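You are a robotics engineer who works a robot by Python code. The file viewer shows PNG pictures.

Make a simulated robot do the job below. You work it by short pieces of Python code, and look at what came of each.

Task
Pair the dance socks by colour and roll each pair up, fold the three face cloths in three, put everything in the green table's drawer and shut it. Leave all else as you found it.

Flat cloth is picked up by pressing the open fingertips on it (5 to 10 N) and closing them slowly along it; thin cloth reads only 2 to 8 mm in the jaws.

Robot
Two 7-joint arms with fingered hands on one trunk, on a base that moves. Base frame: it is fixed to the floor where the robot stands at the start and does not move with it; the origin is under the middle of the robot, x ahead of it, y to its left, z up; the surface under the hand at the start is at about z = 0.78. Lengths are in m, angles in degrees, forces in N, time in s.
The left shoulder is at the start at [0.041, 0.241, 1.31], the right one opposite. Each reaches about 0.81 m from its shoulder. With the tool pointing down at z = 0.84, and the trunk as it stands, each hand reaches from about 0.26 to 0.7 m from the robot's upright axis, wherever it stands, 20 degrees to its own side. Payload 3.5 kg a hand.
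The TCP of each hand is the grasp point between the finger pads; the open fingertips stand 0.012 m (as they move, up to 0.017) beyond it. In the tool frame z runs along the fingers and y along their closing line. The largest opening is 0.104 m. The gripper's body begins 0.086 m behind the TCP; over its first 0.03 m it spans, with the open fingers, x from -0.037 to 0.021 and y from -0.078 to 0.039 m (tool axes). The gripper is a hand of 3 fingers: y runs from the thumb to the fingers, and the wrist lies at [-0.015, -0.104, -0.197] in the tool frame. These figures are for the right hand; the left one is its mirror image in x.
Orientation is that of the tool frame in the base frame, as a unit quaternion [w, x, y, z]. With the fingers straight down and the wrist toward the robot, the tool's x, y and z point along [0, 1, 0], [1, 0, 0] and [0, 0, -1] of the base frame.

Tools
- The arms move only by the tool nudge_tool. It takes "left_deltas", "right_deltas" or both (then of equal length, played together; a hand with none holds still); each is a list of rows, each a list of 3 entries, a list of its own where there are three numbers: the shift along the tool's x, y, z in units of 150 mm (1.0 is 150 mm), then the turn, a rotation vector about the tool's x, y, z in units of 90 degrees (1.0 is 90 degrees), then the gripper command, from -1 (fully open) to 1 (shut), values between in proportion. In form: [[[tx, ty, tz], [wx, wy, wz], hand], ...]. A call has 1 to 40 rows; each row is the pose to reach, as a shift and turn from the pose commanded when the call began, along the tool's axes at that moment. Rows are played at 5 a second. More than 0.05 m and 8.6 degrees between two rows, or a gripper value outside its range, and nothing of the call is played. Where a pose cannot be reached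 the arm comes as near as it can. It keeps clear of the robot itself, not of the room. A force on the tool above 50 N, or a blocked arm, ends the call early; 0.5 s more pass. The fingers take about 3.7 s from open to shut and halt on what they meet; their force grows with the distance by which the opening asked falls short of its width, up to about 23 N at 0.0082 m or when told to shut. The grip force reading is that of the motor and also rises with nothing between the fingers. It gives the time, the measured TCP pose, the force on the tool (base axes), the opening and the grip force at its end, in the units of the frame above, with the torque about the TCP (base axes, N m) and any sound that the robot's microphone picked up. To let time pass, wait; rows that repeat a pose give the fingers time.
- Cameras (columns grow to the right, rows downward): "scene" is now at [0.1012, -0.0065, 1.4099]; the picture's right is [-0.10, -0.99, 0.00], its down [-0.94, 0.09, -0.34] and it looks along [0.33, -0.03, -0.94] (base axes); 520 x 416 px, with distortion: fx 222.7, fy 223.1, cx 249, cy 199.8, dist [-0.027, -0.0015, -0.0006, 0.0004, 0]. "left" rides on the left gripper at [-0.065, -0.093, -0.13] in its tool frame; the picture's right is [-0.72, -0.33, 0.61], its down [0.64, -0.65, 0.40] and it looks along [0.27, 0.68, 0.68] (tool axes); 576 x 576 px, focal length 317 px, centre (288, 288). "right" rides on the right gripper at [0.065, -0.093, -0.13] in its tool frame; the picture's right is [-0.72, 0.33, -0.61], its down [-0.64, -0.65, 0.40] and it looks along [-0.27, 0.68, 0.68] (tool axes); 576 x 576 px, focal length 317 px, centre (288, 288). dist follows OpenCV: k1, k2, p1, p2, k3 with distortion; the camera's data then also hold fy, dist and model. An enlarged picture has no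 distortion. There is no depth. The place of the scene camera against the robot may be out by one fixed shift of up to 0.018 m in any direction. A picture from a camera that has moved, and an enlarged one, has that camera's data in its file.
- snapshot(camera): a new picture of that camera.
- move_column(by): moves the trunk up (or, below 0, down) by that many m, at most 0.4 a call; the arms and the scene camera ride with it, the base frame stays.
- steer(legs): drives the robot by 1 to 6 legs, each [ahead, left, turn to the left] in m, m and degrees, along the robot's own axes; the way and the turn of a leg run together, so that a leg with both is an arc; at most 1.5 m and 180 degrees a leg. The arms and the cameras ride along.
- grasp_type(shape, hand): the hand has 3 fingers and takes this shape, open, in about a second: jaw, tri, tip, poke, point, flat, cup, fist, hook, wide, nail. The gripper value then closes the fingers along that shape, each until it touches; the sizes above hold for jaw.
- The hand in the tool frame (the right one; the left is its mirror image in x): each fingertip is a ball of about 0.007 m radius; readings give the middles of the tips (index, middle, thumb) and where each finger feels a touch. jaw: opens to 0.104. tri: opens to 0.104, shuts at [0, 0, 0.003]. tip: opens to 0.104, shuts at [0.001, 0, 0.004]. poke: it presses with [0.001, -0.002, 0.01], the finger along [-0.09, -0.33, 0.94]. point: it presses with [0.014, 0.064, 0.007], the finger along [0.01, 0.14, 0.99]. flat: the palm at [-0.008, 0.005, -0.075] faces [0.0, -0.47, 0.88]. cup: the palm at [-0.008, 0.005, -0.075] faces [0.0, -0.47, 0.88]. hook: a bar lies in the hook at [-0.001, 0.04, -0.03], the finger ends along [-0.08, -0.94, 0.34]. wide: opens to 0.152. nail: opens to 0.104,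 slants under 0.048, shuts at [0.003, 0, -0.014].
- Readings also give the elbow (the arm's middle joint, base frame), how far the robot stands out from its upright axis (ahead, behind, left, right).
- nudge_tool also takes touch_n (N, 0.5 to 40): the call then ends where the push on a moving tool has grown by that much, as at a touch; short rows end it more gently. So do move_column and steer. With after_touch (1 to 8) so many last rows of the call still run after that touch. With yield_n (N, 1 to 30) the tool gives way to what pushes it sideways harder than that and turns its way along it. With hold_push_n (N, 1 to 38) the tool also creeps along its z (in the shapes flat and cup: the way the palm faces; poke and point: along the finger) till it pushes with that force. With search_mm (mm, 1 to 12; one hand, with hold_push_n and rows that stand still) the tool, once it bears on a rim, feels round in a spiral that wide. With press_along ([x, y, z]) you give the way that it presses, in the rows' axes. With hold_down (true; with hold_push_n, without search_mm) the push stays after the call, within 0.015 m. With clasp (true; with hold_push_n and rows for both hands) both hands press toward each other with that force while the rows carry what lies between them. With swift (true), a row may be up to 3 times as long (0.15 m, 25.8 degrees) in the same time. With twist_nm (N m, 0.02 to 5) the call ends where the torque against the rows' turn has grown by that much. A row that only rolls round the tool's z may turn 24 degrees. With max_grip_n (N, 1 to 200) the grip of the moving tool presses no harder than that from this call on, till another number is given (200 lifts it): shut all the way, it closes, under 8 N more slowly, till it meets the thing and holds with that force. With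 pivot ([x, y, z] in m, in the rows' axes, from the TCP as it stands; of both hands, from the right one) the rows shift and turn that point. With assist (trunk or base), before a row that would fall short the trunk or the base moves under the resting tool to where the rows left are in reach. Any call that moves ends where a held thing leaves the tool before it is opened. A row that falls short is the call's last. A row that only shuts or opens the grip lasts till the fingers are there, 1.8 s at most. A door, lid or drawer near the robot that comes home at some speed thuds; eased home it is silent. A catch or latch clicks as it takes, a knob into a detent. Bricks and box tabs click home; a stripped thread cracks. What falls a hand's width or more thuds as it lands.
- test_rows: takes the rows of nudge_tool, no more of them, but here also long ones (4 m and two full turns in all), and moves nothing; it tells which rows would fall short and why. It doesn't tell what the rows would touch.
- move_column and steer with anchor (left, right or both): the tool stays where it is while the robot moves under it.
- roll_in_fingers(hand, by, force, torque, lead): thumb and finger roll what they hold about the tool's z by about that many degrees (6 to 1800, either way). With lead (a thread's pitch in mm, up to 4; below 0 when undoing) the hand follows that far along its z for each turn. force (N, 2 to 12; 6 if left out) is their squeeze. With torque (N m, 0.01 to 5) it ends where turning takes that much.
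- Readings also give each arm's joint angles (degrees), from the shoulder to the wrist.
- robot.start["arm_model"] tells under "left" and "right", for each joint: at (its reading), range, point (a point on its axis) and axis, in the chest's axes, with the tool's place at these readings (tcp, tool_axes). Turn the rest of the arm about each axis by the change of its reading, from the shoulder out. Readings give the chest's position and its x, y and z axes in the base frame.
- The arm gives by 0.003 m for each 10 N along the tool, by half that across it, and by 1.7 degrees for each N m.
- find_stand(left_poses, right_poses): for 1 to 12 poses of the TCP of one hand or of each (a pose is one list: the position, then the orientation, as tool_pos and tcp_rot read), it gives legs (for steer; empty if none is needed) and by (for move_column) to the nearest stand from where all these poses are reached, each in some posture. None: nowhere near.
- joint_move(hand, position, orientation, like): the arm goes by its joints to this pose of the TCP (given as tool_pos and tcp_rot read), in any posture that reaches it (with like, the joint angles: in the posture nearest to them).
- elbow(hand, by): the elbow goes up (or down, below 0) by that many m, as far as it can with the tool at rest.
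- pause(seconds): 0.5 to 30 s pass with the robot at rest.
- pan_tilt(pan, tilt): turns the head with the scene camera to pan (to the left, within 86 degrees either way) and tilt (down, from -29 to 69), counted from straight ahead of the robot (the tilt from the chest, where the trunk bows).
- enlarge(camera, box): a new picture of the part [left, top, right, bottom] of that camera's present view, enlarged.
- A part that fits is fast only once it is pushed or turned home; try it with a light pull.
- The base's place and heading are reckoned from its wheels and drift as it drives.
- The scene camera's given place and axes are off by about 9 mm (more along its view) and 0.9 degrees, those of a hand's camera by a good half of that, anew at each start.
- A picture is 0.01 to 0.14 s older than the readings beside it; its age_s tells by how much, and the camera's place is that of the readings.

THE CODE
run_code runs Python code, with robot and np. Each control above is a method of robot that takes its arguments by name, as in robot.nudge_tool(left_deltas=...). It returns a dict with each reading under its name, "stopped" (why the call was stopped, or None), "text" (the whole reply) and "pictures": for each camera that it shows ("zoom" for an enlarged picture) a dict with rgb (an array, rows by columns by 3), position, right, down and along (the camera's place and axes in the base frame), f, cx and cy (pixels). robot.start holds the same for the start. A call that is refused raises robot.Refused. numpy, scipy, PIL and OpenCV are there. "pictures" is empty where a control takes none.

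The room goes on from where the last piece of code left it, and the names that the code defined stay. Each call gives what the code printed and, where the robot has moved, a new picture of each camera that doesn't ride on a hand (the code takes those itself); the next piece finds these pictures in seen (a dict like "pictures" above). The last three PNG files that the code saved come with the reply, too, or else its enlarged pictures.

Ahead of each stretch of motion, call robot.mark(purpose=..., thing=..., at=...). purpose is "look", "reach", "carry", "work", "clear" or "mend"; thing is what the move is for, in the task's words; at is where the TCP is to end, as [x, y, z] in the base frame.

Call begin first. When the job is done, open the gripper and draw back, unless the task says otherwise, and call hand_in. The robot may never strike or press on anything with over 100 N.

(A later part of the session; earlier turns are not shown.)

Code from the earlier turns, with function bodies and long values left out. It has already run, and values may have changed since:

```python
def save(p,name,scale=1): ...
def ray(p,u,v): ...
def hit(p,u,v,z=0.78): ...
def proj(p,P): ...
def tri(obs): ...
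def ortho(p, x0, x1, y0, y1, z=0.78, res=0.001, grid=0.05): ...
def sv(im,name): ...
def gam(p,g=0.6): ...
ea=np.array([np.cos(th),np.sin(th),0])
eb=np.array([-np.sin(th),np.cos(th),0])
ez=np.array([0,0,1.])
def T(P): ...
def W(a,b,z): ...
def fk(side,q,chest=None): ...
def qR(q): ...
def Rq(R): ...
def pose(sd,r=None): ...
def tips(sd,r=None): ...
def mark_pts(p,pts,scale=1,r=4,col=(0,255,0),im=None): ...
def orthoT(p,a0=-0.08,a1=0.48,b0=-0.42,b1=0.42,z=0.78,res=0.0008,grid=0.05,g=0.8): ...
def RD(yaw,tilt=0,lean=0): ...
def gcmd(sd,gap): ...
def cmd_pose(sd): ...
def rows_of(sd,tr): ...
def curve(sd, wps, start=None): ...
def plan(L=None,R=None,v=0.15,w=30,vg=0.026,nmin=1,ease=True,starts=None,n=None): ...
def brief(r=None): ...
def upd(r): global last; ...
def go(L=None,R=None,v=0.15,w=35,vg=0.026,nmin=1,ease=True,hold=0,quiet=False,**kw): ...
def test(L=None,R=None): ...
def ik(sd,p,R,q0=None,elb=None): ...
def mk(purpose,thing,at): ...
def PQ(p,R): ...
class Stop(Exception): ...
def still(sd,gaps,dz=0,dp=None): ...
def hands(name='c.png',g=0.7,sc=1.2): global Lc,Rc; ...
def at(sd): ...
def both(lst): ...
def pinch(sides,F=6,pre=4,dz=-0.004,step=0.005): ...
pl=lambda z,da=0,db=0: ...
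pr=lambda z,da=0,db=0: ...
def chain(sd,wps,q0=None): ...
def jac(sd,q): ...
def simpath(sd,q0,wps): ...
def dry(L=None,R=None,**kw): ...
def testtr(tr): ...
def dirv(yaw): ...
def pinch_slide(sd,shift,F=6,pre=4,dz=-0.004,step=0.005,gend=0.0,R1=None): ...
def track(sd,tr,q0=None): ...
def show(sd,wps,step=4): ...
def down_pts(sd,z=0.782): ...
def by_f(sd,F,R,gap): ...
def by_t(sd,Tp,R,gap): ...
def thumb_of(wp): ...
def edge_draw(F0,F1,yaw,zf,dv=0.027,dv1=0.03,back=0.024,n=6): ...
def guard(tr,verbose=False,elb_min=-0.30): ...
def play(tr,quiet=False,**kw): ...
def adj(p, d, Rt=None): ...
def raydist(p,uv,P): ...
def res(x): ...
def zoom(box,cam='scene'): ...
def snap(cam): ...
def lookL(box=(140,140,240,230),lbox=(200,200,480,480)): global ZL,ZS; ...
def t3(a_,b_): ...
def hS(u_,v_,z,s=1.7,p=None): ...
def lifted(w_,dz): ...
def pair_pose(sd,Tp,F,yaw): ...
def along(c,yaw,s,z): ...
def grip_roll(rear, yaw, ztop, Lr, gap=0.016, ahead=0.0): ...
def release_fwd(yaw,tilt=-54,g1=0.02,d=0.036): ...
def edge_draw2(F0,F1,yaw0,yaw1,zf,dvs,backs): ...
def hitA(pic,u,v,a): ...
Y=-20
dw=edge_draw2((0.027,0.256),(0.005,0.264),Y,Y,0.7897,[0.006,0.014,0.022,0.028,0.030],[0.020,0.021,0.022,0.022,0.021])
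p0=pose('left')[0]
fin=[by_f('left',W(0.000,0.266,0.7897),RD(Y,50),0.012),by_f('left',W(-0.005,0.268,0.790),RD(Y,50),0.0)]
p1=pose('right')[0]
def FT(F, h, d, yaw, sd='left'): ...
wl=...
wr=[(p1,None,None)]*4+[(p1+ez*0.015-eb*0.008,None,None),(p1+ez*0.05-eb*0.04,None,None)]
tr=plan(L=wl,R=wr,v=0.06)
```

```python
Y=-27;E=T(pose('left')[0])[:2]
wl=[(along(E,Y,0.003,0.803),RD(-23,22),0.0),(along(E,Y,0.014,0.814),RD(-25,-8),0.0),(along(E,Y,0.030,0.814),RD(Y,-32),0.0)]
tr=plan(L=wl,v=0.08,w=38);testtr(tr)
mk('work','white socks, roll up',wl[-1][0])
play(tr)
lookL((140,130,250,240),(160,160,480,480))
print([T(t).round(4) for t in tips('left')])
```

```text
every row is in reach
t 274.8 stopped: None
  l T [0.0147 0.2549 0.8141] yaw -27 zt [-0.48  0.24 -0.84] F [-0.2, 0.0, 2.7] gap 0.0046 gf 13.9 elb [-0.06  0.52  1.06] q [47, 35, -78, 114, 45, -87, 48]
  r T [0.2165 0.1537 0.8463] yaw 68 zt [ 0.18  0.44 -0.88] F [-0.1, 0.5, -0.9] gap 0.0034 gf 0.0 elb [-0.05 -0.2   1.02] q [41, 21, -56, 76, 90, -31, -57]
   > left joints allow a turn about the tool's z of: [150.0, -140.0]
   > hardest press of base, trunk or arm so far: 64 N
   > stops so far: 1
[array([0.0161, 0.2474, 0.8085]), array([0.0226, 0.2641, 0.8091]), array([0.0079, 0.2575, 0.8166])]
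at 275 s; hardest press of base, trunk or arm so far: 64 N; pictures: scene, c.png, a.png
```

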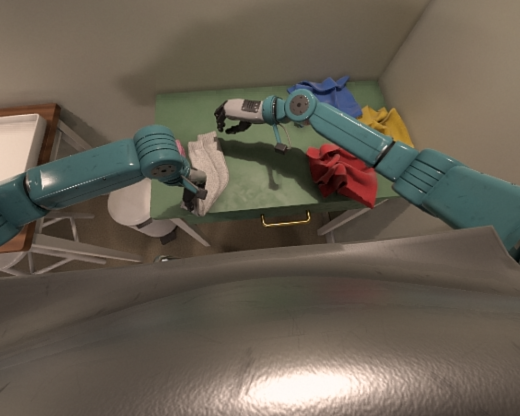

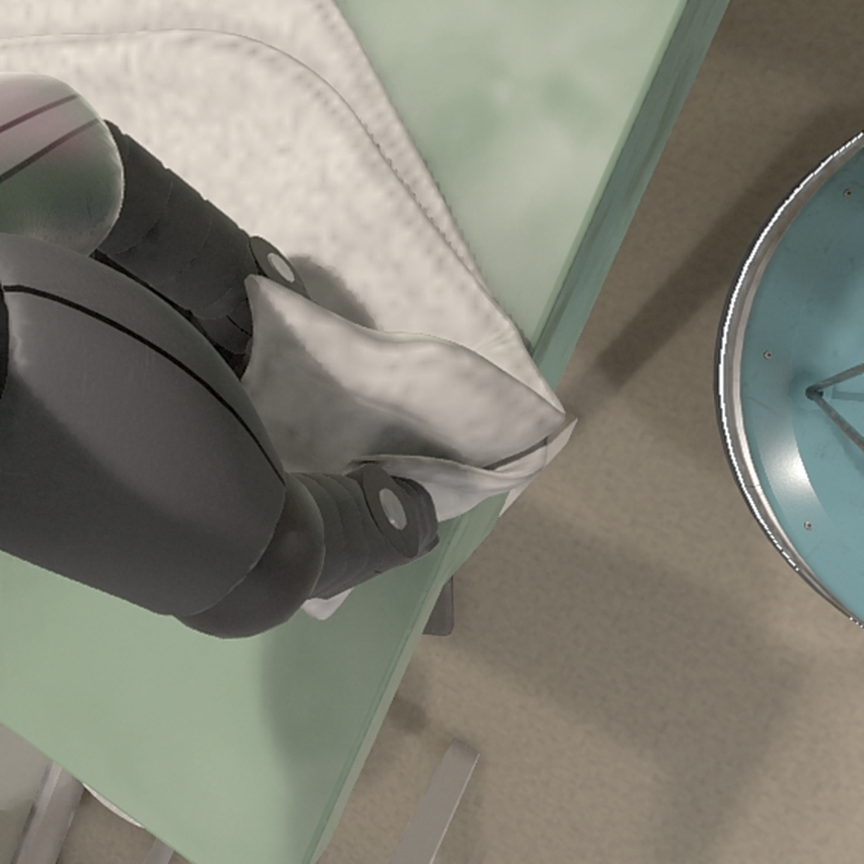

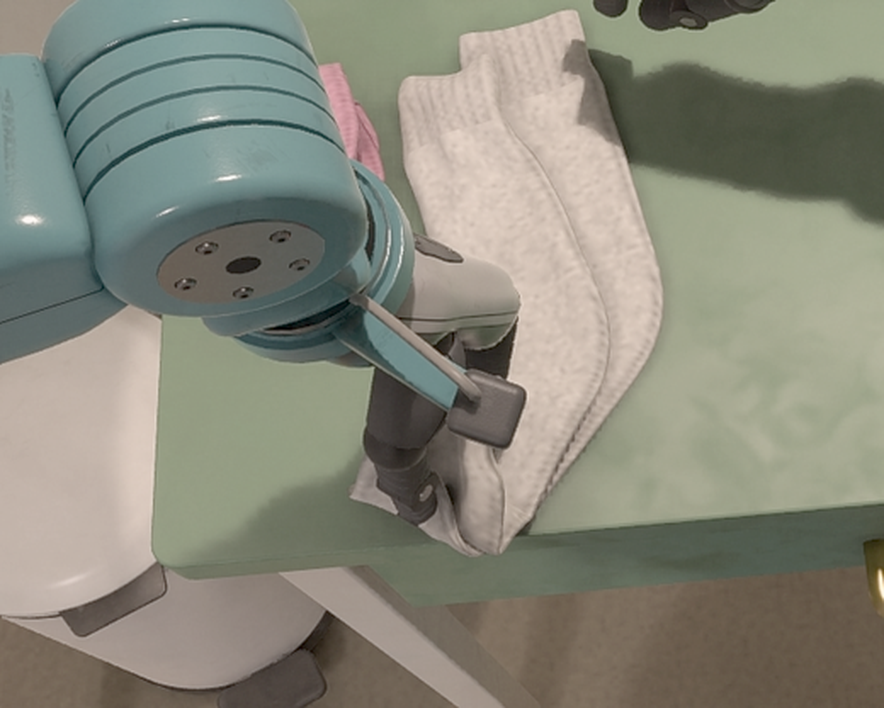

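```python
brief()
wl=[by_t('left',along(E,Y,0.029,0.812),RD(Y,-18),0.014),
    by_t('left',along(E,Y,0.036,0.803),RD(Y,0),0.034),
    by_t('left',along(E,Y,0.041,0.7955),RD(Y,16),0.056)]
for p,R,g in wl: print(T(p+R@np.array([0.002,g/2+0.0073,0.0037])).round(3))
tr=plan(L=wl,v=0.06,w=35);testtr(tr)
mk('work','white socks, roll up',wl[-1][0])
play(tr)
lookL((150,160,240,235),(180,180,460,460))
print([T(t).round(4) for t in tips('left')])
```

```text
t 274.8 stopped: None
  l T [0.0147 0.2549 0.8141] yaw -27 zt [-0.48  0.24 -0.84] F [-0.2, 0.0, 2.7] gap 0.0046 gf 13.9 elb [-0.06  0.52  1.06] q [47, 35, -78, 114, 45, -87, 48]
  r T [0.2165 0.1537 0.8463] yaw 68 zt [ 0.18  0.44 -0.88] F [-0.1, 0.5, -0.9] gap 0.0034 gf 0.0 elb [-0.05 -0.2   1.02] q [41, 21, -56, 76, 90, -31, -57]
   > left joints allow a turn about the tool's z of: [150.0, -140.0]
   > hardest press of base, trunk or arm so far: 64 N
   > stops so far: 1
[0.039 0.244 0.802]
[0.065 0.231 0.802]
[0.087 0.22  0.814]
every row is in reach
t 277.7 stopped: None
  l T [0.0552 0.2341 0.8093] yaw -27 zt [ 0.25 -0.13 -0.96] F [0.4, 0.8, 1.8] gap 0.0563 gf 0.1 elb [-0.16  0.58  1.04] q [25, 48, -77, 123, -21, -51, 70]
  r T [0.2166 0.1537 0.8463] yaw 68 zt [ 0.18  0.43 -0.88] F [-0.1, 0.4, -0.9] gap 0.0034 gf 0.0 elb [-0.05 -0.2   1.02] q [41, 21, -56, 76, 90, -31, -57]
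   > left joints allow a turn about the tool's z of: [90.0, -110.0]
   > hardest press of base, trunk or arm so far: 64 N
   > stops so far: 1
[array([0.0825, 0.2125, 0.8152]), array([0.0912, 0.2286, 0.8152]), array([0.0237, 0.2499, 0.7959])]
at 278 s; hardest press of base, trunk or arm so far: 64 N; pictures: scene, c.png, a.png
```

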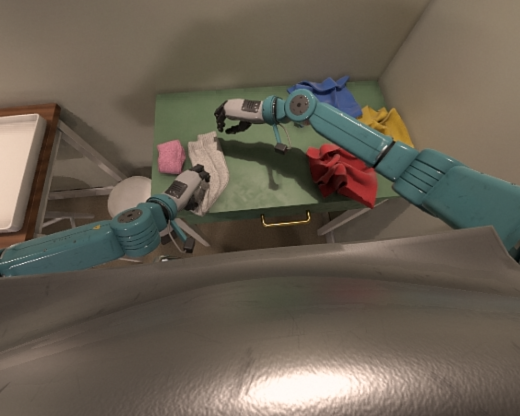

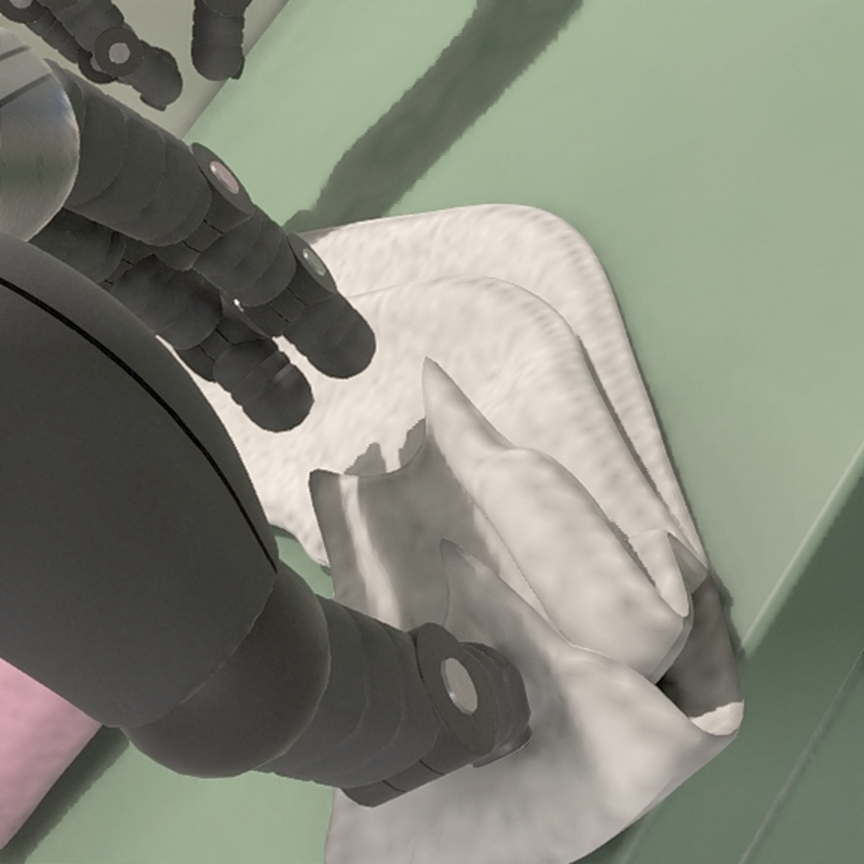

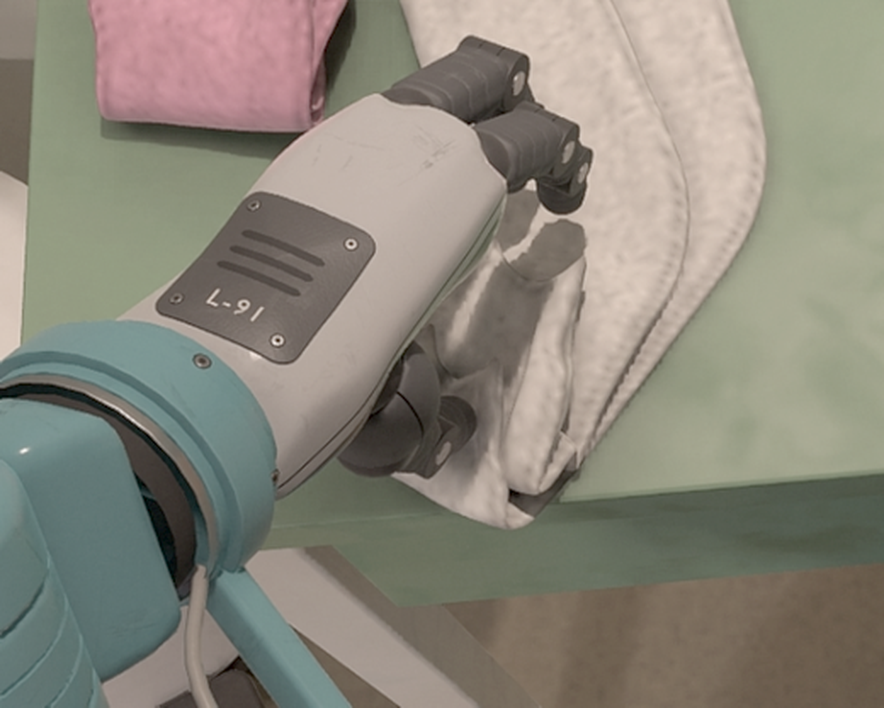

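```python
Tp=along(E,Y,0.041,0.7950)
wl=[by_t('left',Tp,RD(Y,32),0.036),by_t('left',Tp-dirv(Y)*0.001,RD(Y,26),0.006),
    by_f('left',along(E,Y,0.053,0.7975),RD(Y,-8),0.003)]
tr=plan(L=wl,v=0.06,w=35);testtr(tr)
mk('work','white socks, roll up',wl[-1][0])
play(tr,quiet=True)
print([T(t).round(4) for t in tips('left')])
go(L=[by_f('left',along(E,Y,0.052,0.788),RD(Y,-12),0.003)],v=0.02,w=10,touch_n=3.5,ease=False)
lookL((150,160,240,235),(180,180,460,460))
print([T(t).round(4) for t in tips('left')])
```

```text
every row is in reach
[array([0.0272, 0.2395, 0.7979]), array([0.0371, 0.2537, 0.7986]), array([0.0189, 0.2511, 0.8019])]
t 282.8 stopped: stopped in row 3 (left hand): the force on the tool changed by as much as was asked; the commanded pose now lies on the row's line, as far along as the tool got
  l T [0.0273 0.2454 0.7981] yaw -27 zt [-0.16  0.08 -0.98] F [0.1, 1.3, 4.2] gap 0.0021 gf 0.4 elb [-0.11  0.55  1.04] q [37, 42, -78, 122, 18, -71, 53]
  r T [0.2164 0.1538 0.8464] yaw 68 zt [ 0.18  0.43 -0.88] F [0.1, 0.8, -0.5] gap 0.0034 gf 0.2 elb [-0.05 -0.2   1.02] q [41, 21, -56, 76, 90, -31, -57]
   > left joints allow a turn about the tool's z of: [230.0, -60.0]
   > hardest press of base, trunk or arm so far: 64 N
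   > stops so far: 1
   > stopped in row 3 (left hand): the force on the tool changed by as much as was asked; the commanded pose now lies on the row's line, as far along as the tool got
[array([0.0272, 0.2387, 0.7931]), array([0.0358, 0.253 , 0.7938]), array([0.0172, 0.2503, 0.7977])]
at 283 s; hardest press of base, trunk or arm so far: 64 N; pictures: scene, c.png, a.png
```

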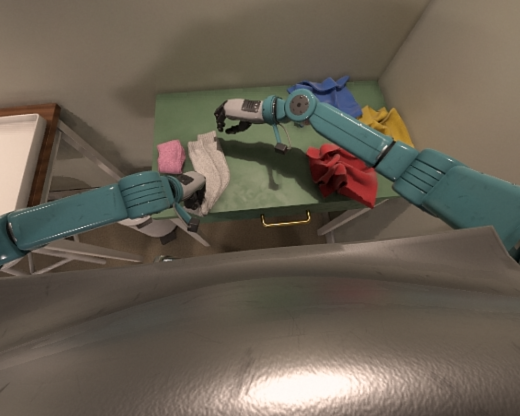

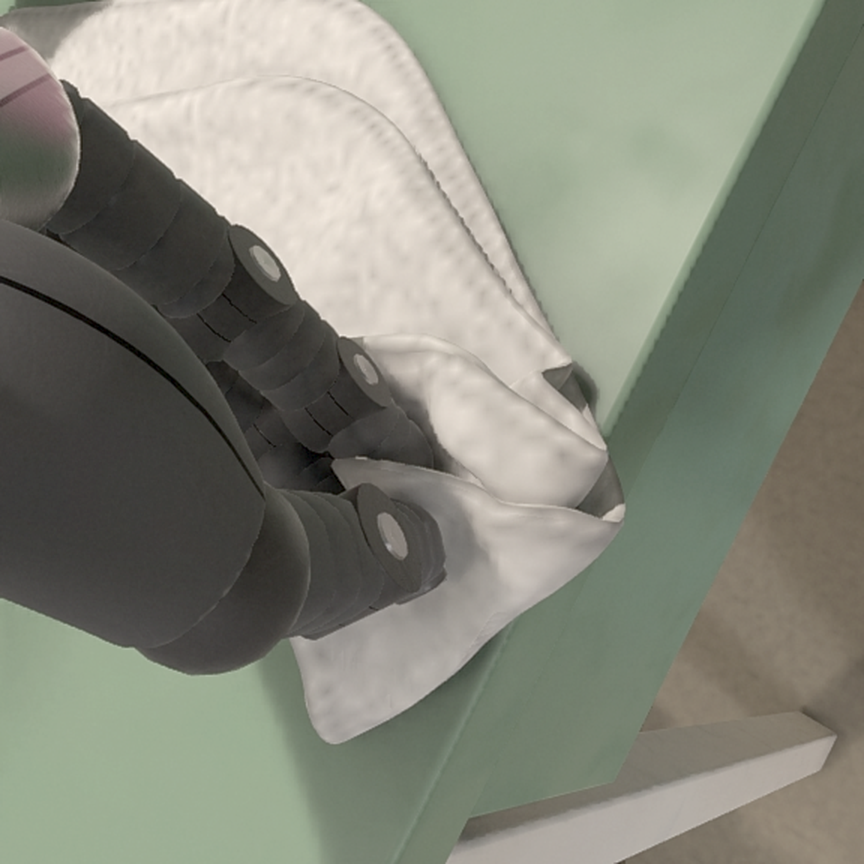

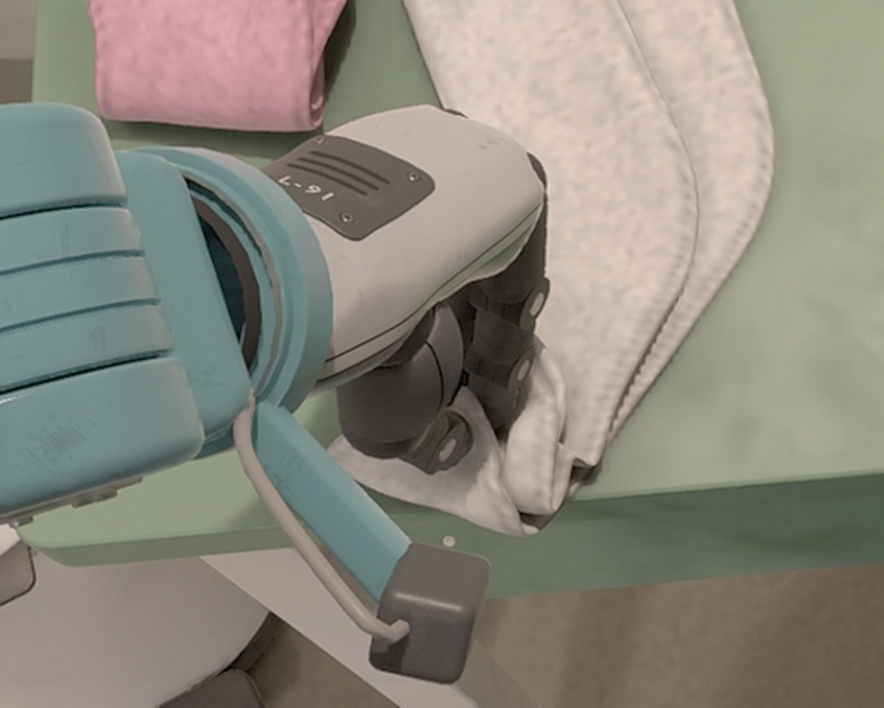

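```python
Tq=W(0.029,0.2455,0.7948)
wl=[by_t('left',W(0.020,0.249,0.797),RD(-22,14),0.009),
    by_t('left',Tq,RD(3,28),0.008),
    by_t('left',Tq,RD(26,22),0.003),
    by_t('left',Tq+ez*0.001,RD(28,2),0.003)]
tr=plan(L=wl,v=0.06,w=35);print(len(tr['left']));testtr(tr);guard(tr,True)
p,R,g=wl[-1]
for o in ([-0.006,g/2+0.0073,0.004],[0.011,g/2+0.0073,0.004]): print(T(p+R@np.array(o)).round(4))
```

```text
15
every row is in reach
left n 15 elbow b 0.44..0.58 zmin 0.96 wrist amax -0.04 bmin 0.19 zmin 0.93 cam zmin 0.875 err 0.000 qmin [  5  18 -78 113 -54 -98  56] qmax [ 35  48 -55 126  13 -58  89]
[0.048  0.2488 0.7951]
[0.04   0.2638 0.7951]
at 283 s; hardest press of base, trunk or arm so far: 64 N; pictures: scene
```

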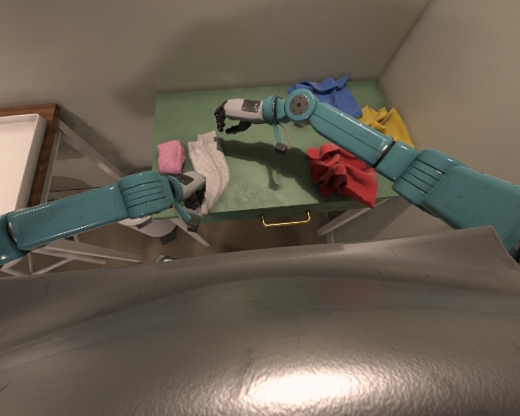

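```python
tr=plan(L=wl[:3],v=0.06,w=35)
mk('work','white socks, roll up',wl[2][0])
play(tr)
lookL((160,170,230,230),(200,200,440,440))
print([T(t).round(4) for t in tips('left')])
ZR=zoom((150,150,450,450),'right');save(gam(ZR,0.7),'b.png',1.3)
```

```text
t 285.8 stopped: None
  l T [0.0351 0.25   0.8015] yaw 26 zt [ 0.33  0.17 -0.93] F [-0.6, 0.8, 1.2] gap 0.0046 gf 7.5 elb [-0.23  0.45  0.96] q [4, 19, -66, 112, -53, -95, 88]
  r T [0.2165 0.1537 0.8465] yaw 68 zt [ 0.18  0.43 -0.88] F [0.1, 0.8, -0.8] gap 0.0034 gf 0.1 elb [-0.05 -0.2   1.02] q [41, 21, -56, 76, 90, -31, -57]
   > left joints allow a turn about the tool's z of: [340.0, -50.0]
   > hardest press of base, trunk or arm so far: 64 N
   > stops so far: 1
[array([0.0454, 0.2488, 0.8   ]), array([0.036 , 0.2627, 0.8019]), array([0.0313, 0.2478, 0.7991])]
at 286 s; hardest press of base, trunk or arm so far: 64 N; pictures: scene, c.png, a.png, b.png
```

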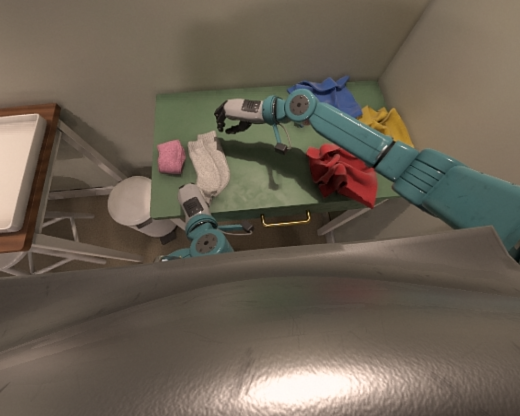

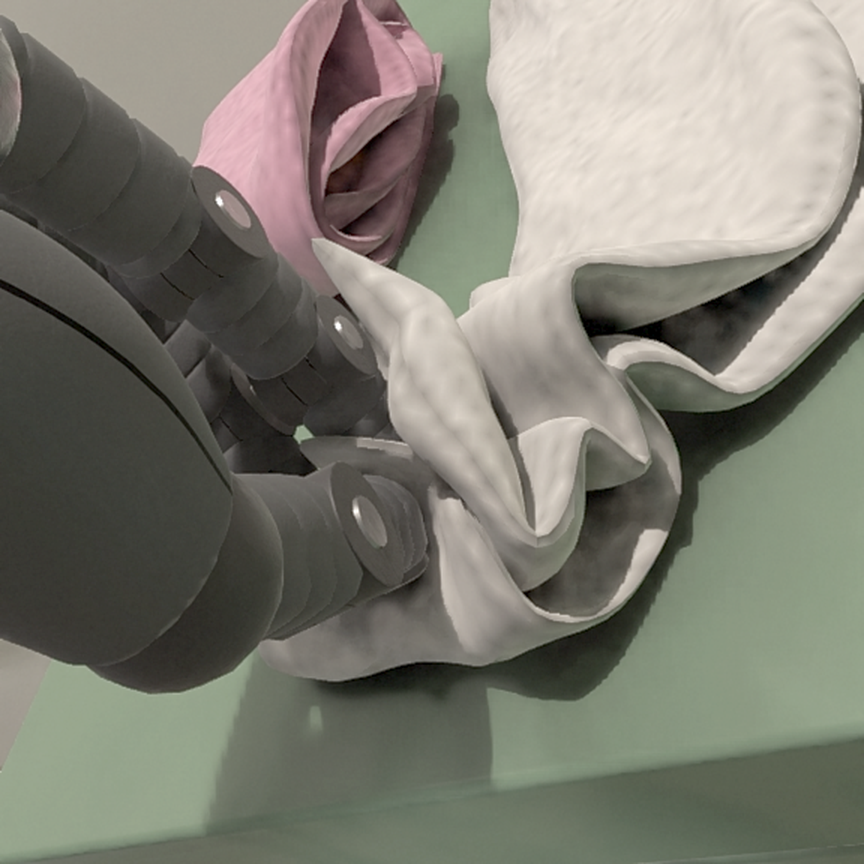

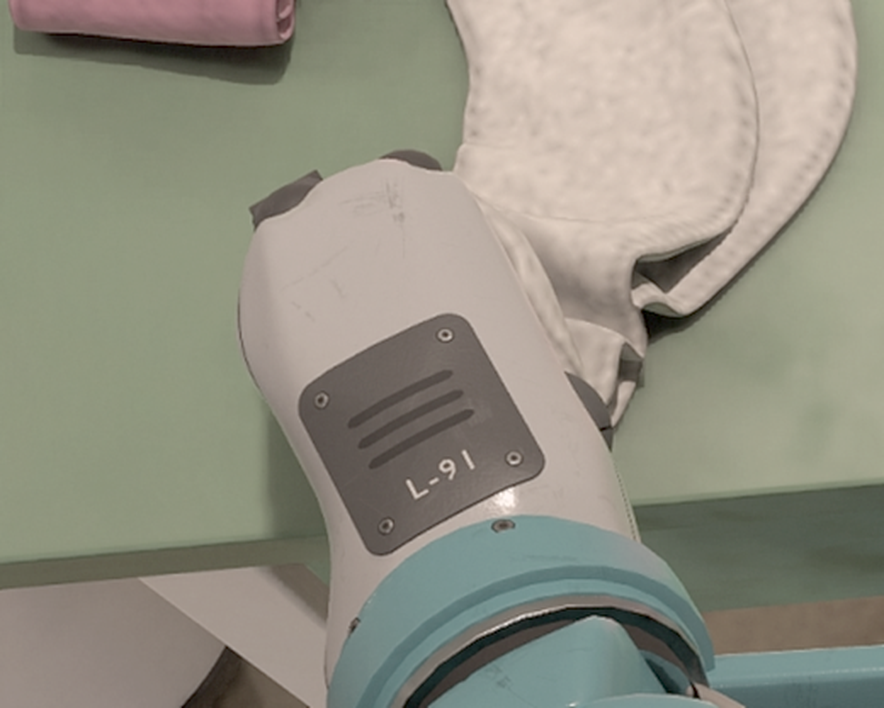

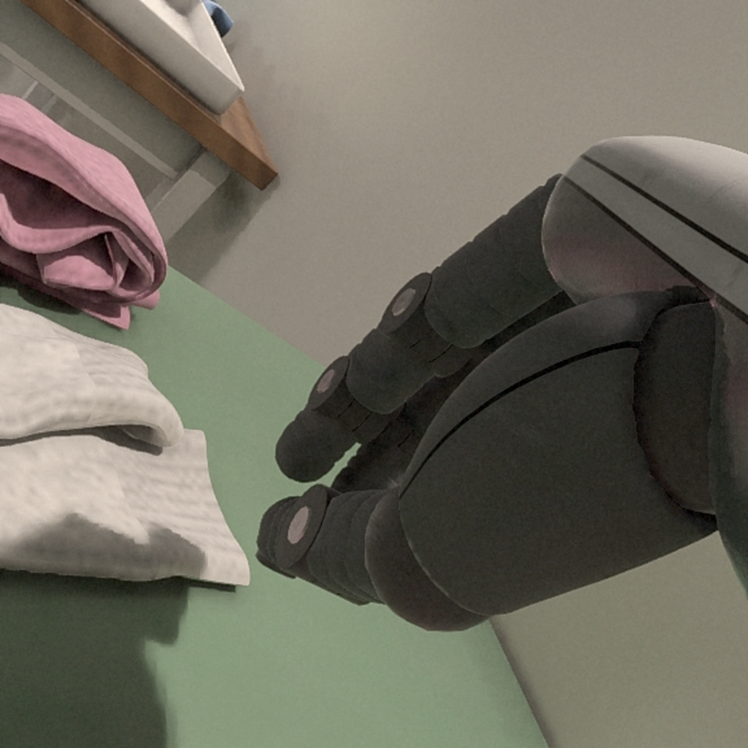

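```python
wl=[by_t('left',W(0.027,0.247,0.7948),RD(0,24),0.0),
    by_t('left',W(0.016,0.252,0.7948),RD(-27,20),0.0)]
tr=plan(L=wl,v=0.06,w=35)
mk('mend','white socks, straighten the curl',wl[-1][0])
play(tr)
lookL((150,160,240,235),(180,180,460,460))
print([T(t).round(4) for t in tips('left')])
```

```text
t 288.0 stopped: None
  l T [0.022  0.2487 0.8004] yaw -27 zt [ 0.31 -0.15 -0.94] F [1.1, 1.0, 0.3] gap 0.0 gf 14.6 elb [-0.19  0.59  1.04] q [17, 52, -78, 124, -37, -48, 79]
  r T [0.2165 0.1538 0.8464] yaw 68 zt [ 0.18  0.43 -0.88] F [0.1, 0.6, -1.1] gap 0.0034 gf 0.0 elb [-0.05 -0.2   1.02] q [41, 21, -56, 76, 90, -31, -57]
   > left joints allow a turn about the tool's z of: [90.0, -120.0]
   > hardest press of base, trunk or arm so far: 64 N
   > stops so far: 1
[array([0.0261, 0.2384, 0.7984]), array([0.0304, 0.2568, 0.7994]), array([0.0187, 0.2497, 0.7982])]
at 288 s; hardest press of base, trunk or arm so far: 64 N; pictures: scene, c.png, a.png
```

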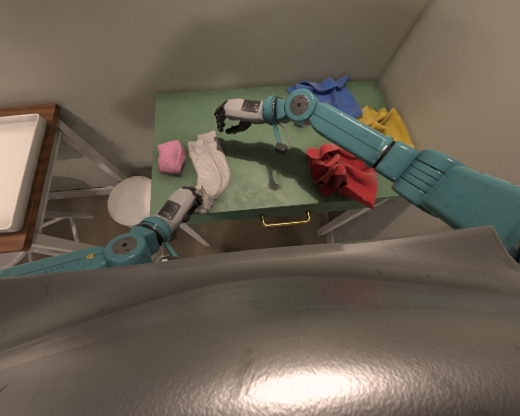

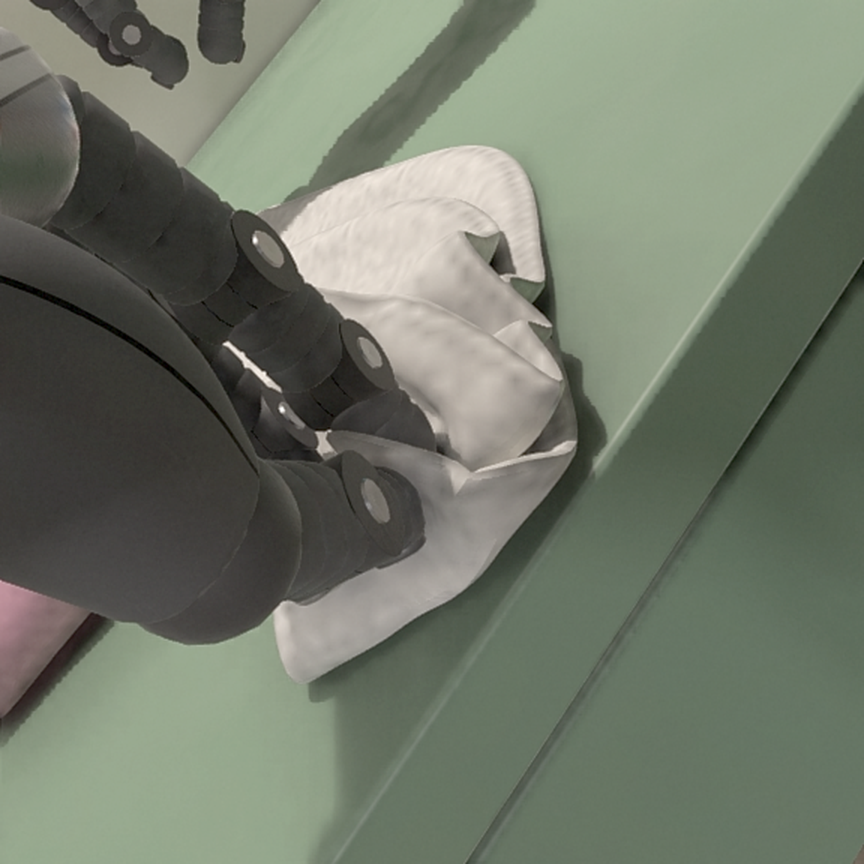

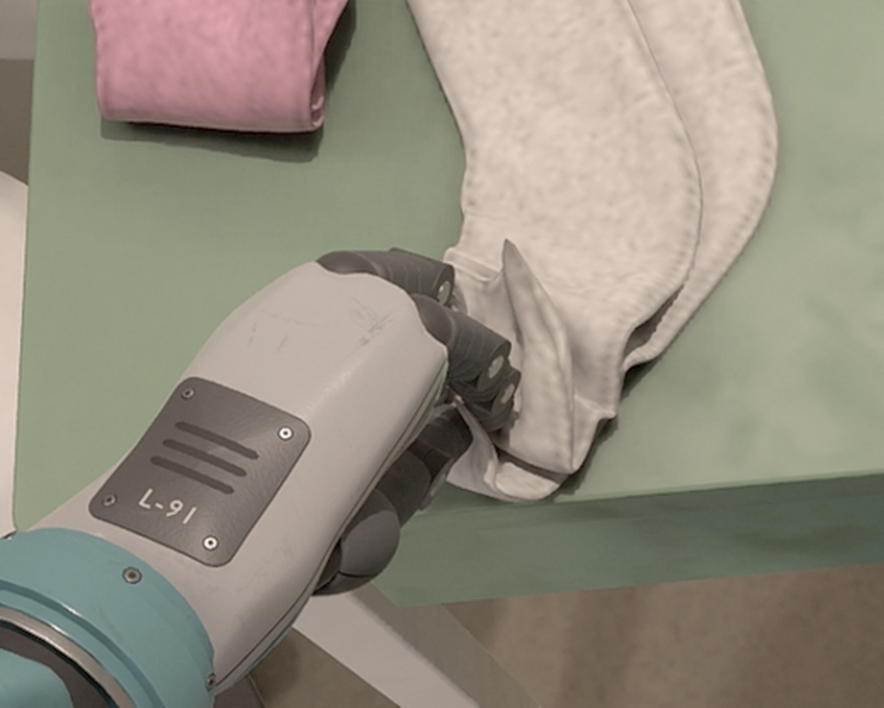

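```python
Y=-27;u=dirv(Y)
P0=pose('left')[0];B=T(P0-u*0.012)[:2]
wl=[(along(B,Y,0,0.7995),RD(Y,18),0.0),(along(B,Y,0.008,0.815),RD(Y,4),0.0),(along(B,Y,0.032,0.822),RD(Y,-16),0.0),(along(B,Y,0.056,0.816),RD(Y,-28),0.0)]
tr=plan(L=wl,v=0.06,w=35);testtr(tr)
mk('work','white socks, roll up',wl[-1][0])
play(tr)
lookL((150,150,245,235),(180,180,460,460))
print([T(t).round(4) for t in tips('left')])
```

```text
every row is in reach
t 290.3 stopped: None
  l T [0.0614 0.229  0.8161] yaw -27 zt [-0.42  0.21 -0.88] F [-0.5, 0.0, 1.7] gap 0.0 gf 14.1 elb [-0.04  0.5   1.06] q [50, 30, -76, 106, 43, -83, 44]
  r T [0.2165 0.1538 0.8465] yaw 68 zt [ 0.18  0.43 -0.88] F [-0.4, 0.5, -0.9] gap 0.0034 gf 0.1 elb [-0.05 -0.2   1.02] q [41, 21, -56, 76, 90, -31, -57]
   > left joints allow a turn about the tool's z of: [130.0, -120.0]
   > hardest press of base, trunk or arm so far: 64 N
   > stops so far: 1
[array([0.0618, 0.2206, 0.8086]), array([0.068 , 0.238 , 0.8126]), array([0.0586, 0.2318, 0.8176])]
at 290 s; hardest press of base, trunk or arm so far: 64 N; pictures: scene, c.png, a.png
```

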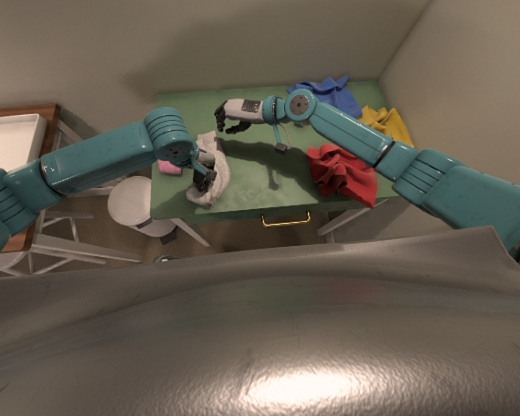

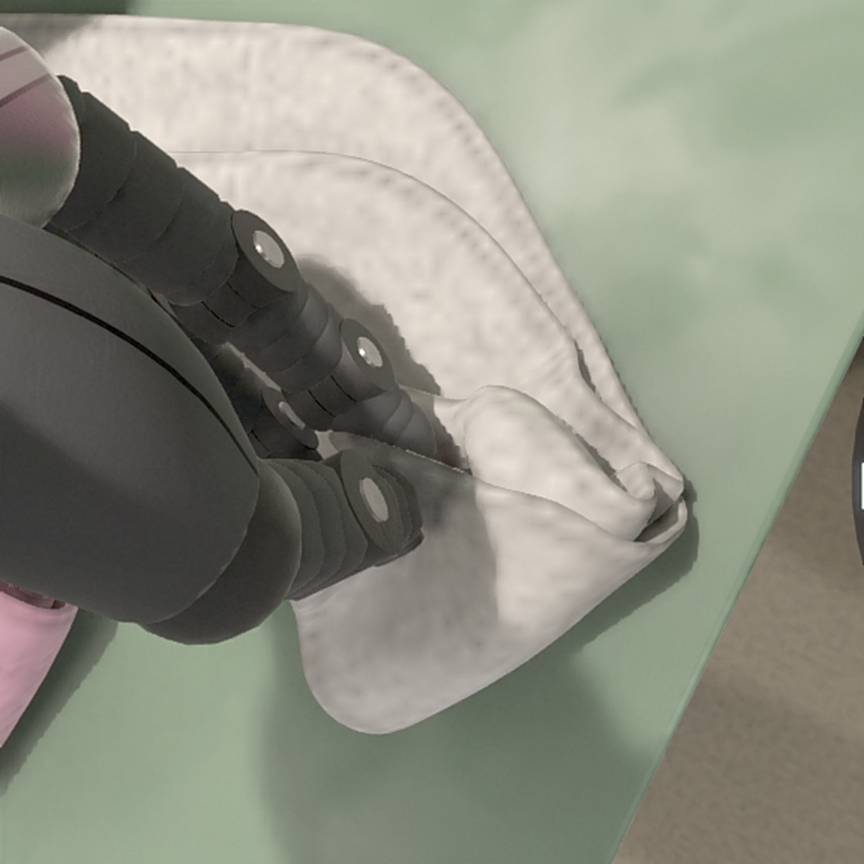

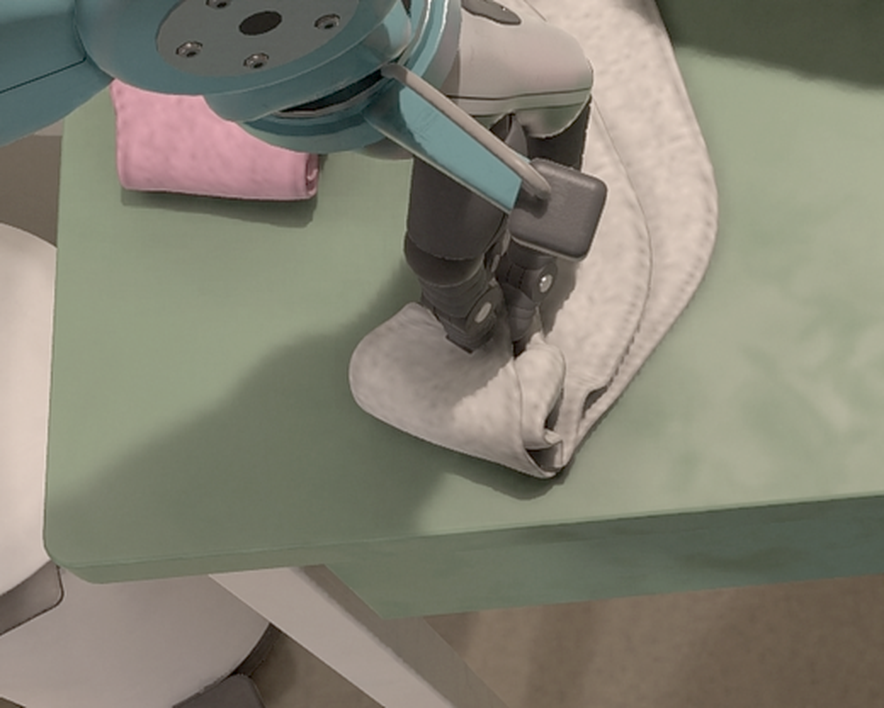

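```python
wl=[by_t('left',along(B,Y,0.053,0.814),RD(Y,-14),0.012),
    by_t('left',along(B,Y,0.055,0.806),RD(Y,4),0.028),
    by_t('left',along(B,Y,0.056,0.798),RD(Y,22),0.036)]
tr=plan(L=wl,v=0.06,w=35)
mk('work','white socks, roll up',wl[-1][0])
play(tr)
lookL((150,150,245,235),(180,180,460,460))
print([T(t).round(4) for t in tips('left')])
```

```text
t 292.6 stopped: None
  l T [0.0817 0.2179 0.8103] yaw -27 zt [ 0.33 -0.17 -0.93] F [0.8, 1.0, 1.7] gap 0.0372 gf 0.1 elb [-0.16  0.56  1.02] q [23, 44, -74, 118, -27, -47, 72]
  r T [0.2164 0.1537 0.8464] yaw 68 zt [ 0.18  0.43 -0.88] F [0.0, 0.7, -1.3] gap 0.0034 gf 0.0 elb [-0.05 -0.2   1.02] q [41, 21, -56, 76, 90, -31, -57]
   > left joints allow a turn about the tool's z of: [310.0, -100.0]
   > hardest press of base, trunk or arm so far: 64 N
   > stops so far: 1
[array([0.1007, 0.2015, 0.8158]), array([0.109 , 0.217 , 0.8161]), array([0.0611, 0.2282, 0.798 ])]
at 293 s; hardest press of base, trunk or arm so far: 64 N; pictures: scene, c.png, a.png
```

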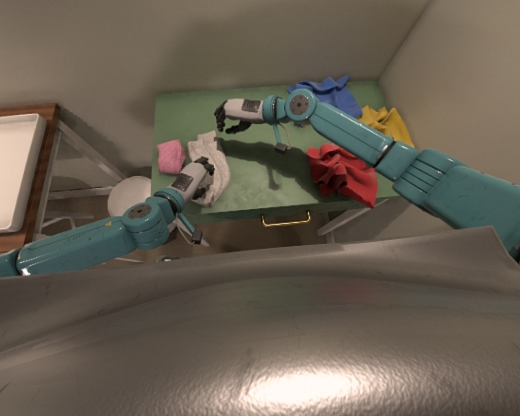

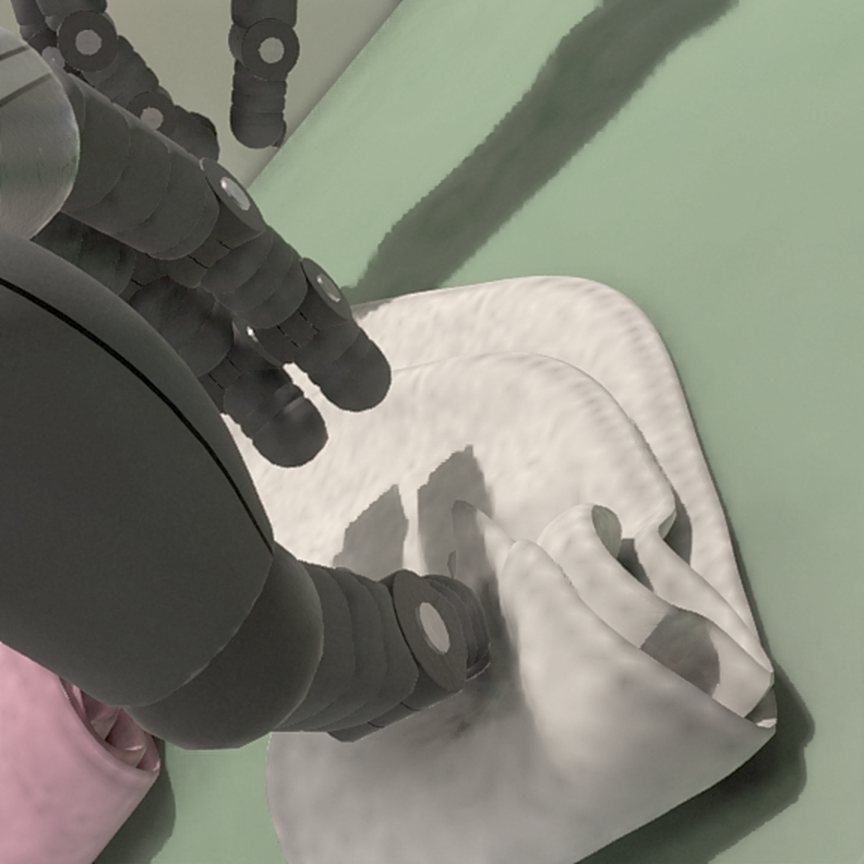

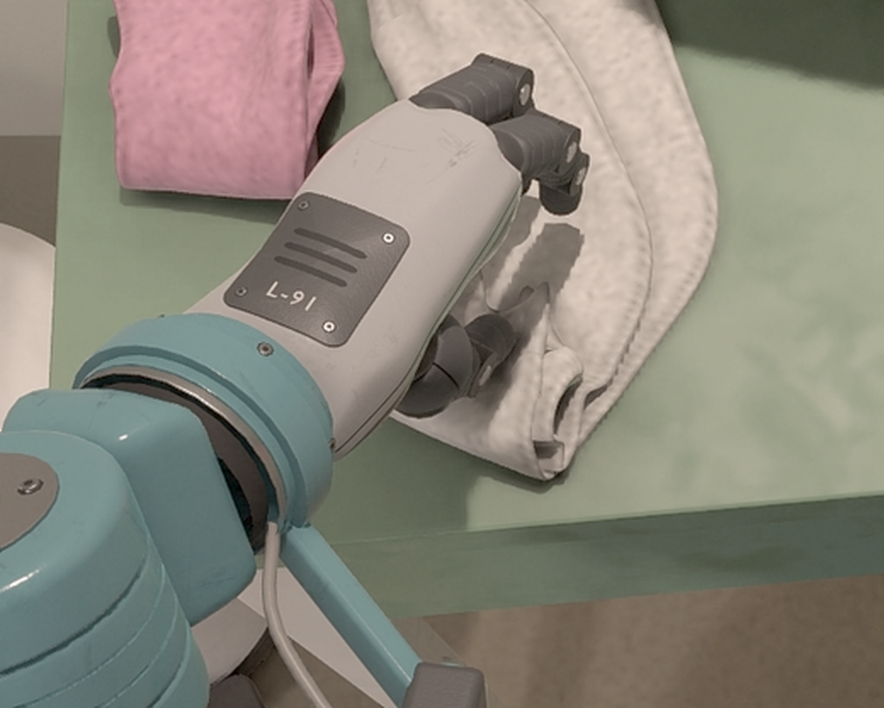

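```python
wl=[by_t('left',along(B,Y,0.056,0.813),RD(Y,14),0.034)]
mk('reach','white socks, the curl',wl[-1][0])
go(L=wl,v=0.04,quiet=True)
lookL((150,150,245,235),(180,180,460,460))
print([T(t).round(4) for t in tips('left')])
```

```text
[array([0.1015, 0.2016, 0.8236]), array([0.1091, 0.2169, 0.8234]), array([0.0615, 0.2285, 0.8123])]
at 294 s; hardest press of base, trunk or arm so far: 64 N; pictures: scene, c.png, a.png
```

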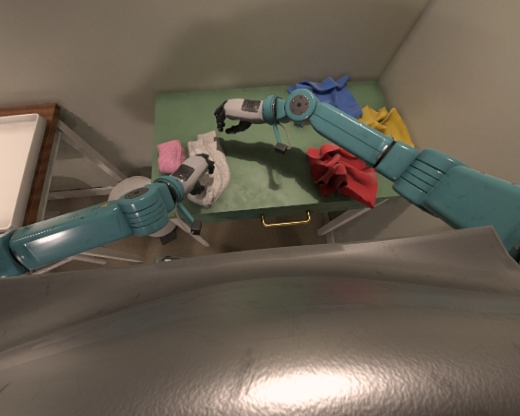

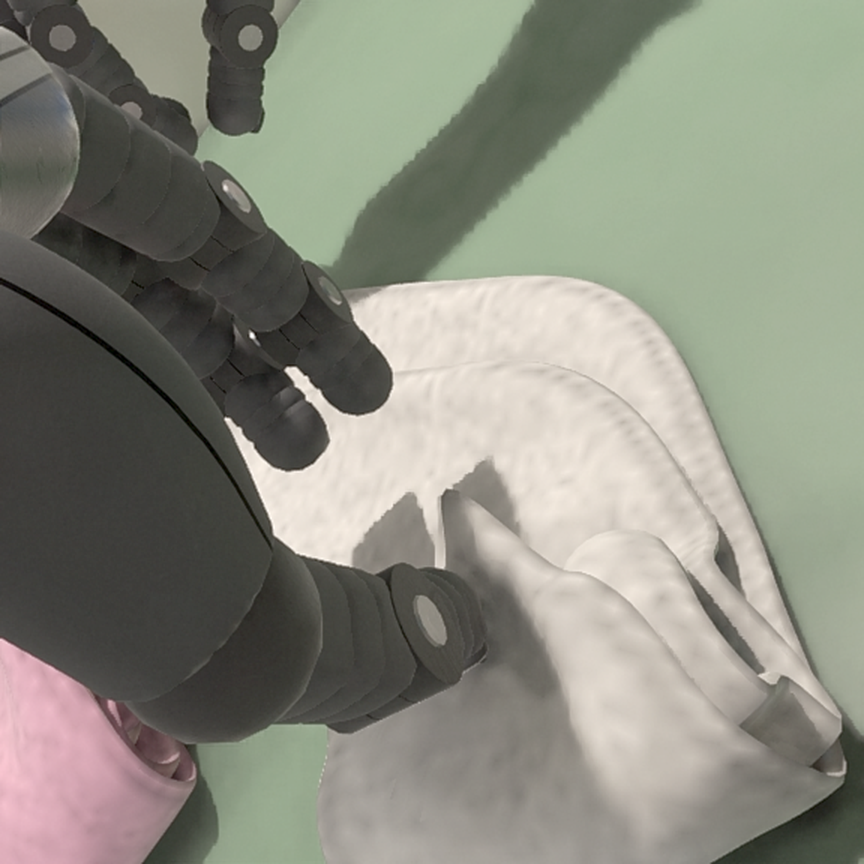

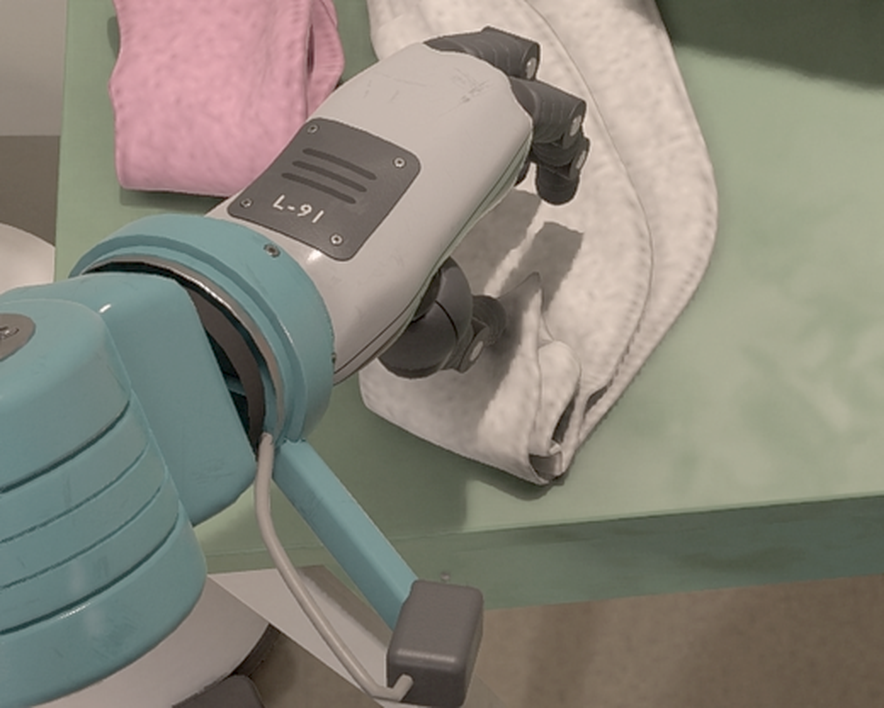

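```python
wl=[by_t('left',along(B,Y,0.056,0.816),RD(Y,20),0.018),by_t('left',along(B,Y,0.055,0.821),RD(Y,16),0.004)]
go(L=wl,v=0.04,quiet=True)
lookL((150,150,245,235),(180,180,460,460))
print([T(t).round(4) for t in tips('left')])
```

```text
[array([0.0713, 0.2165, 0.8254]), array([0.0799, 0.2312, 0.8255]), array([0.0598, 0.2284, 0.8206])]
at 296 s; hardest press of base, trunk or arm so far: 64 N; pictures: scene, c.png, a.png
```

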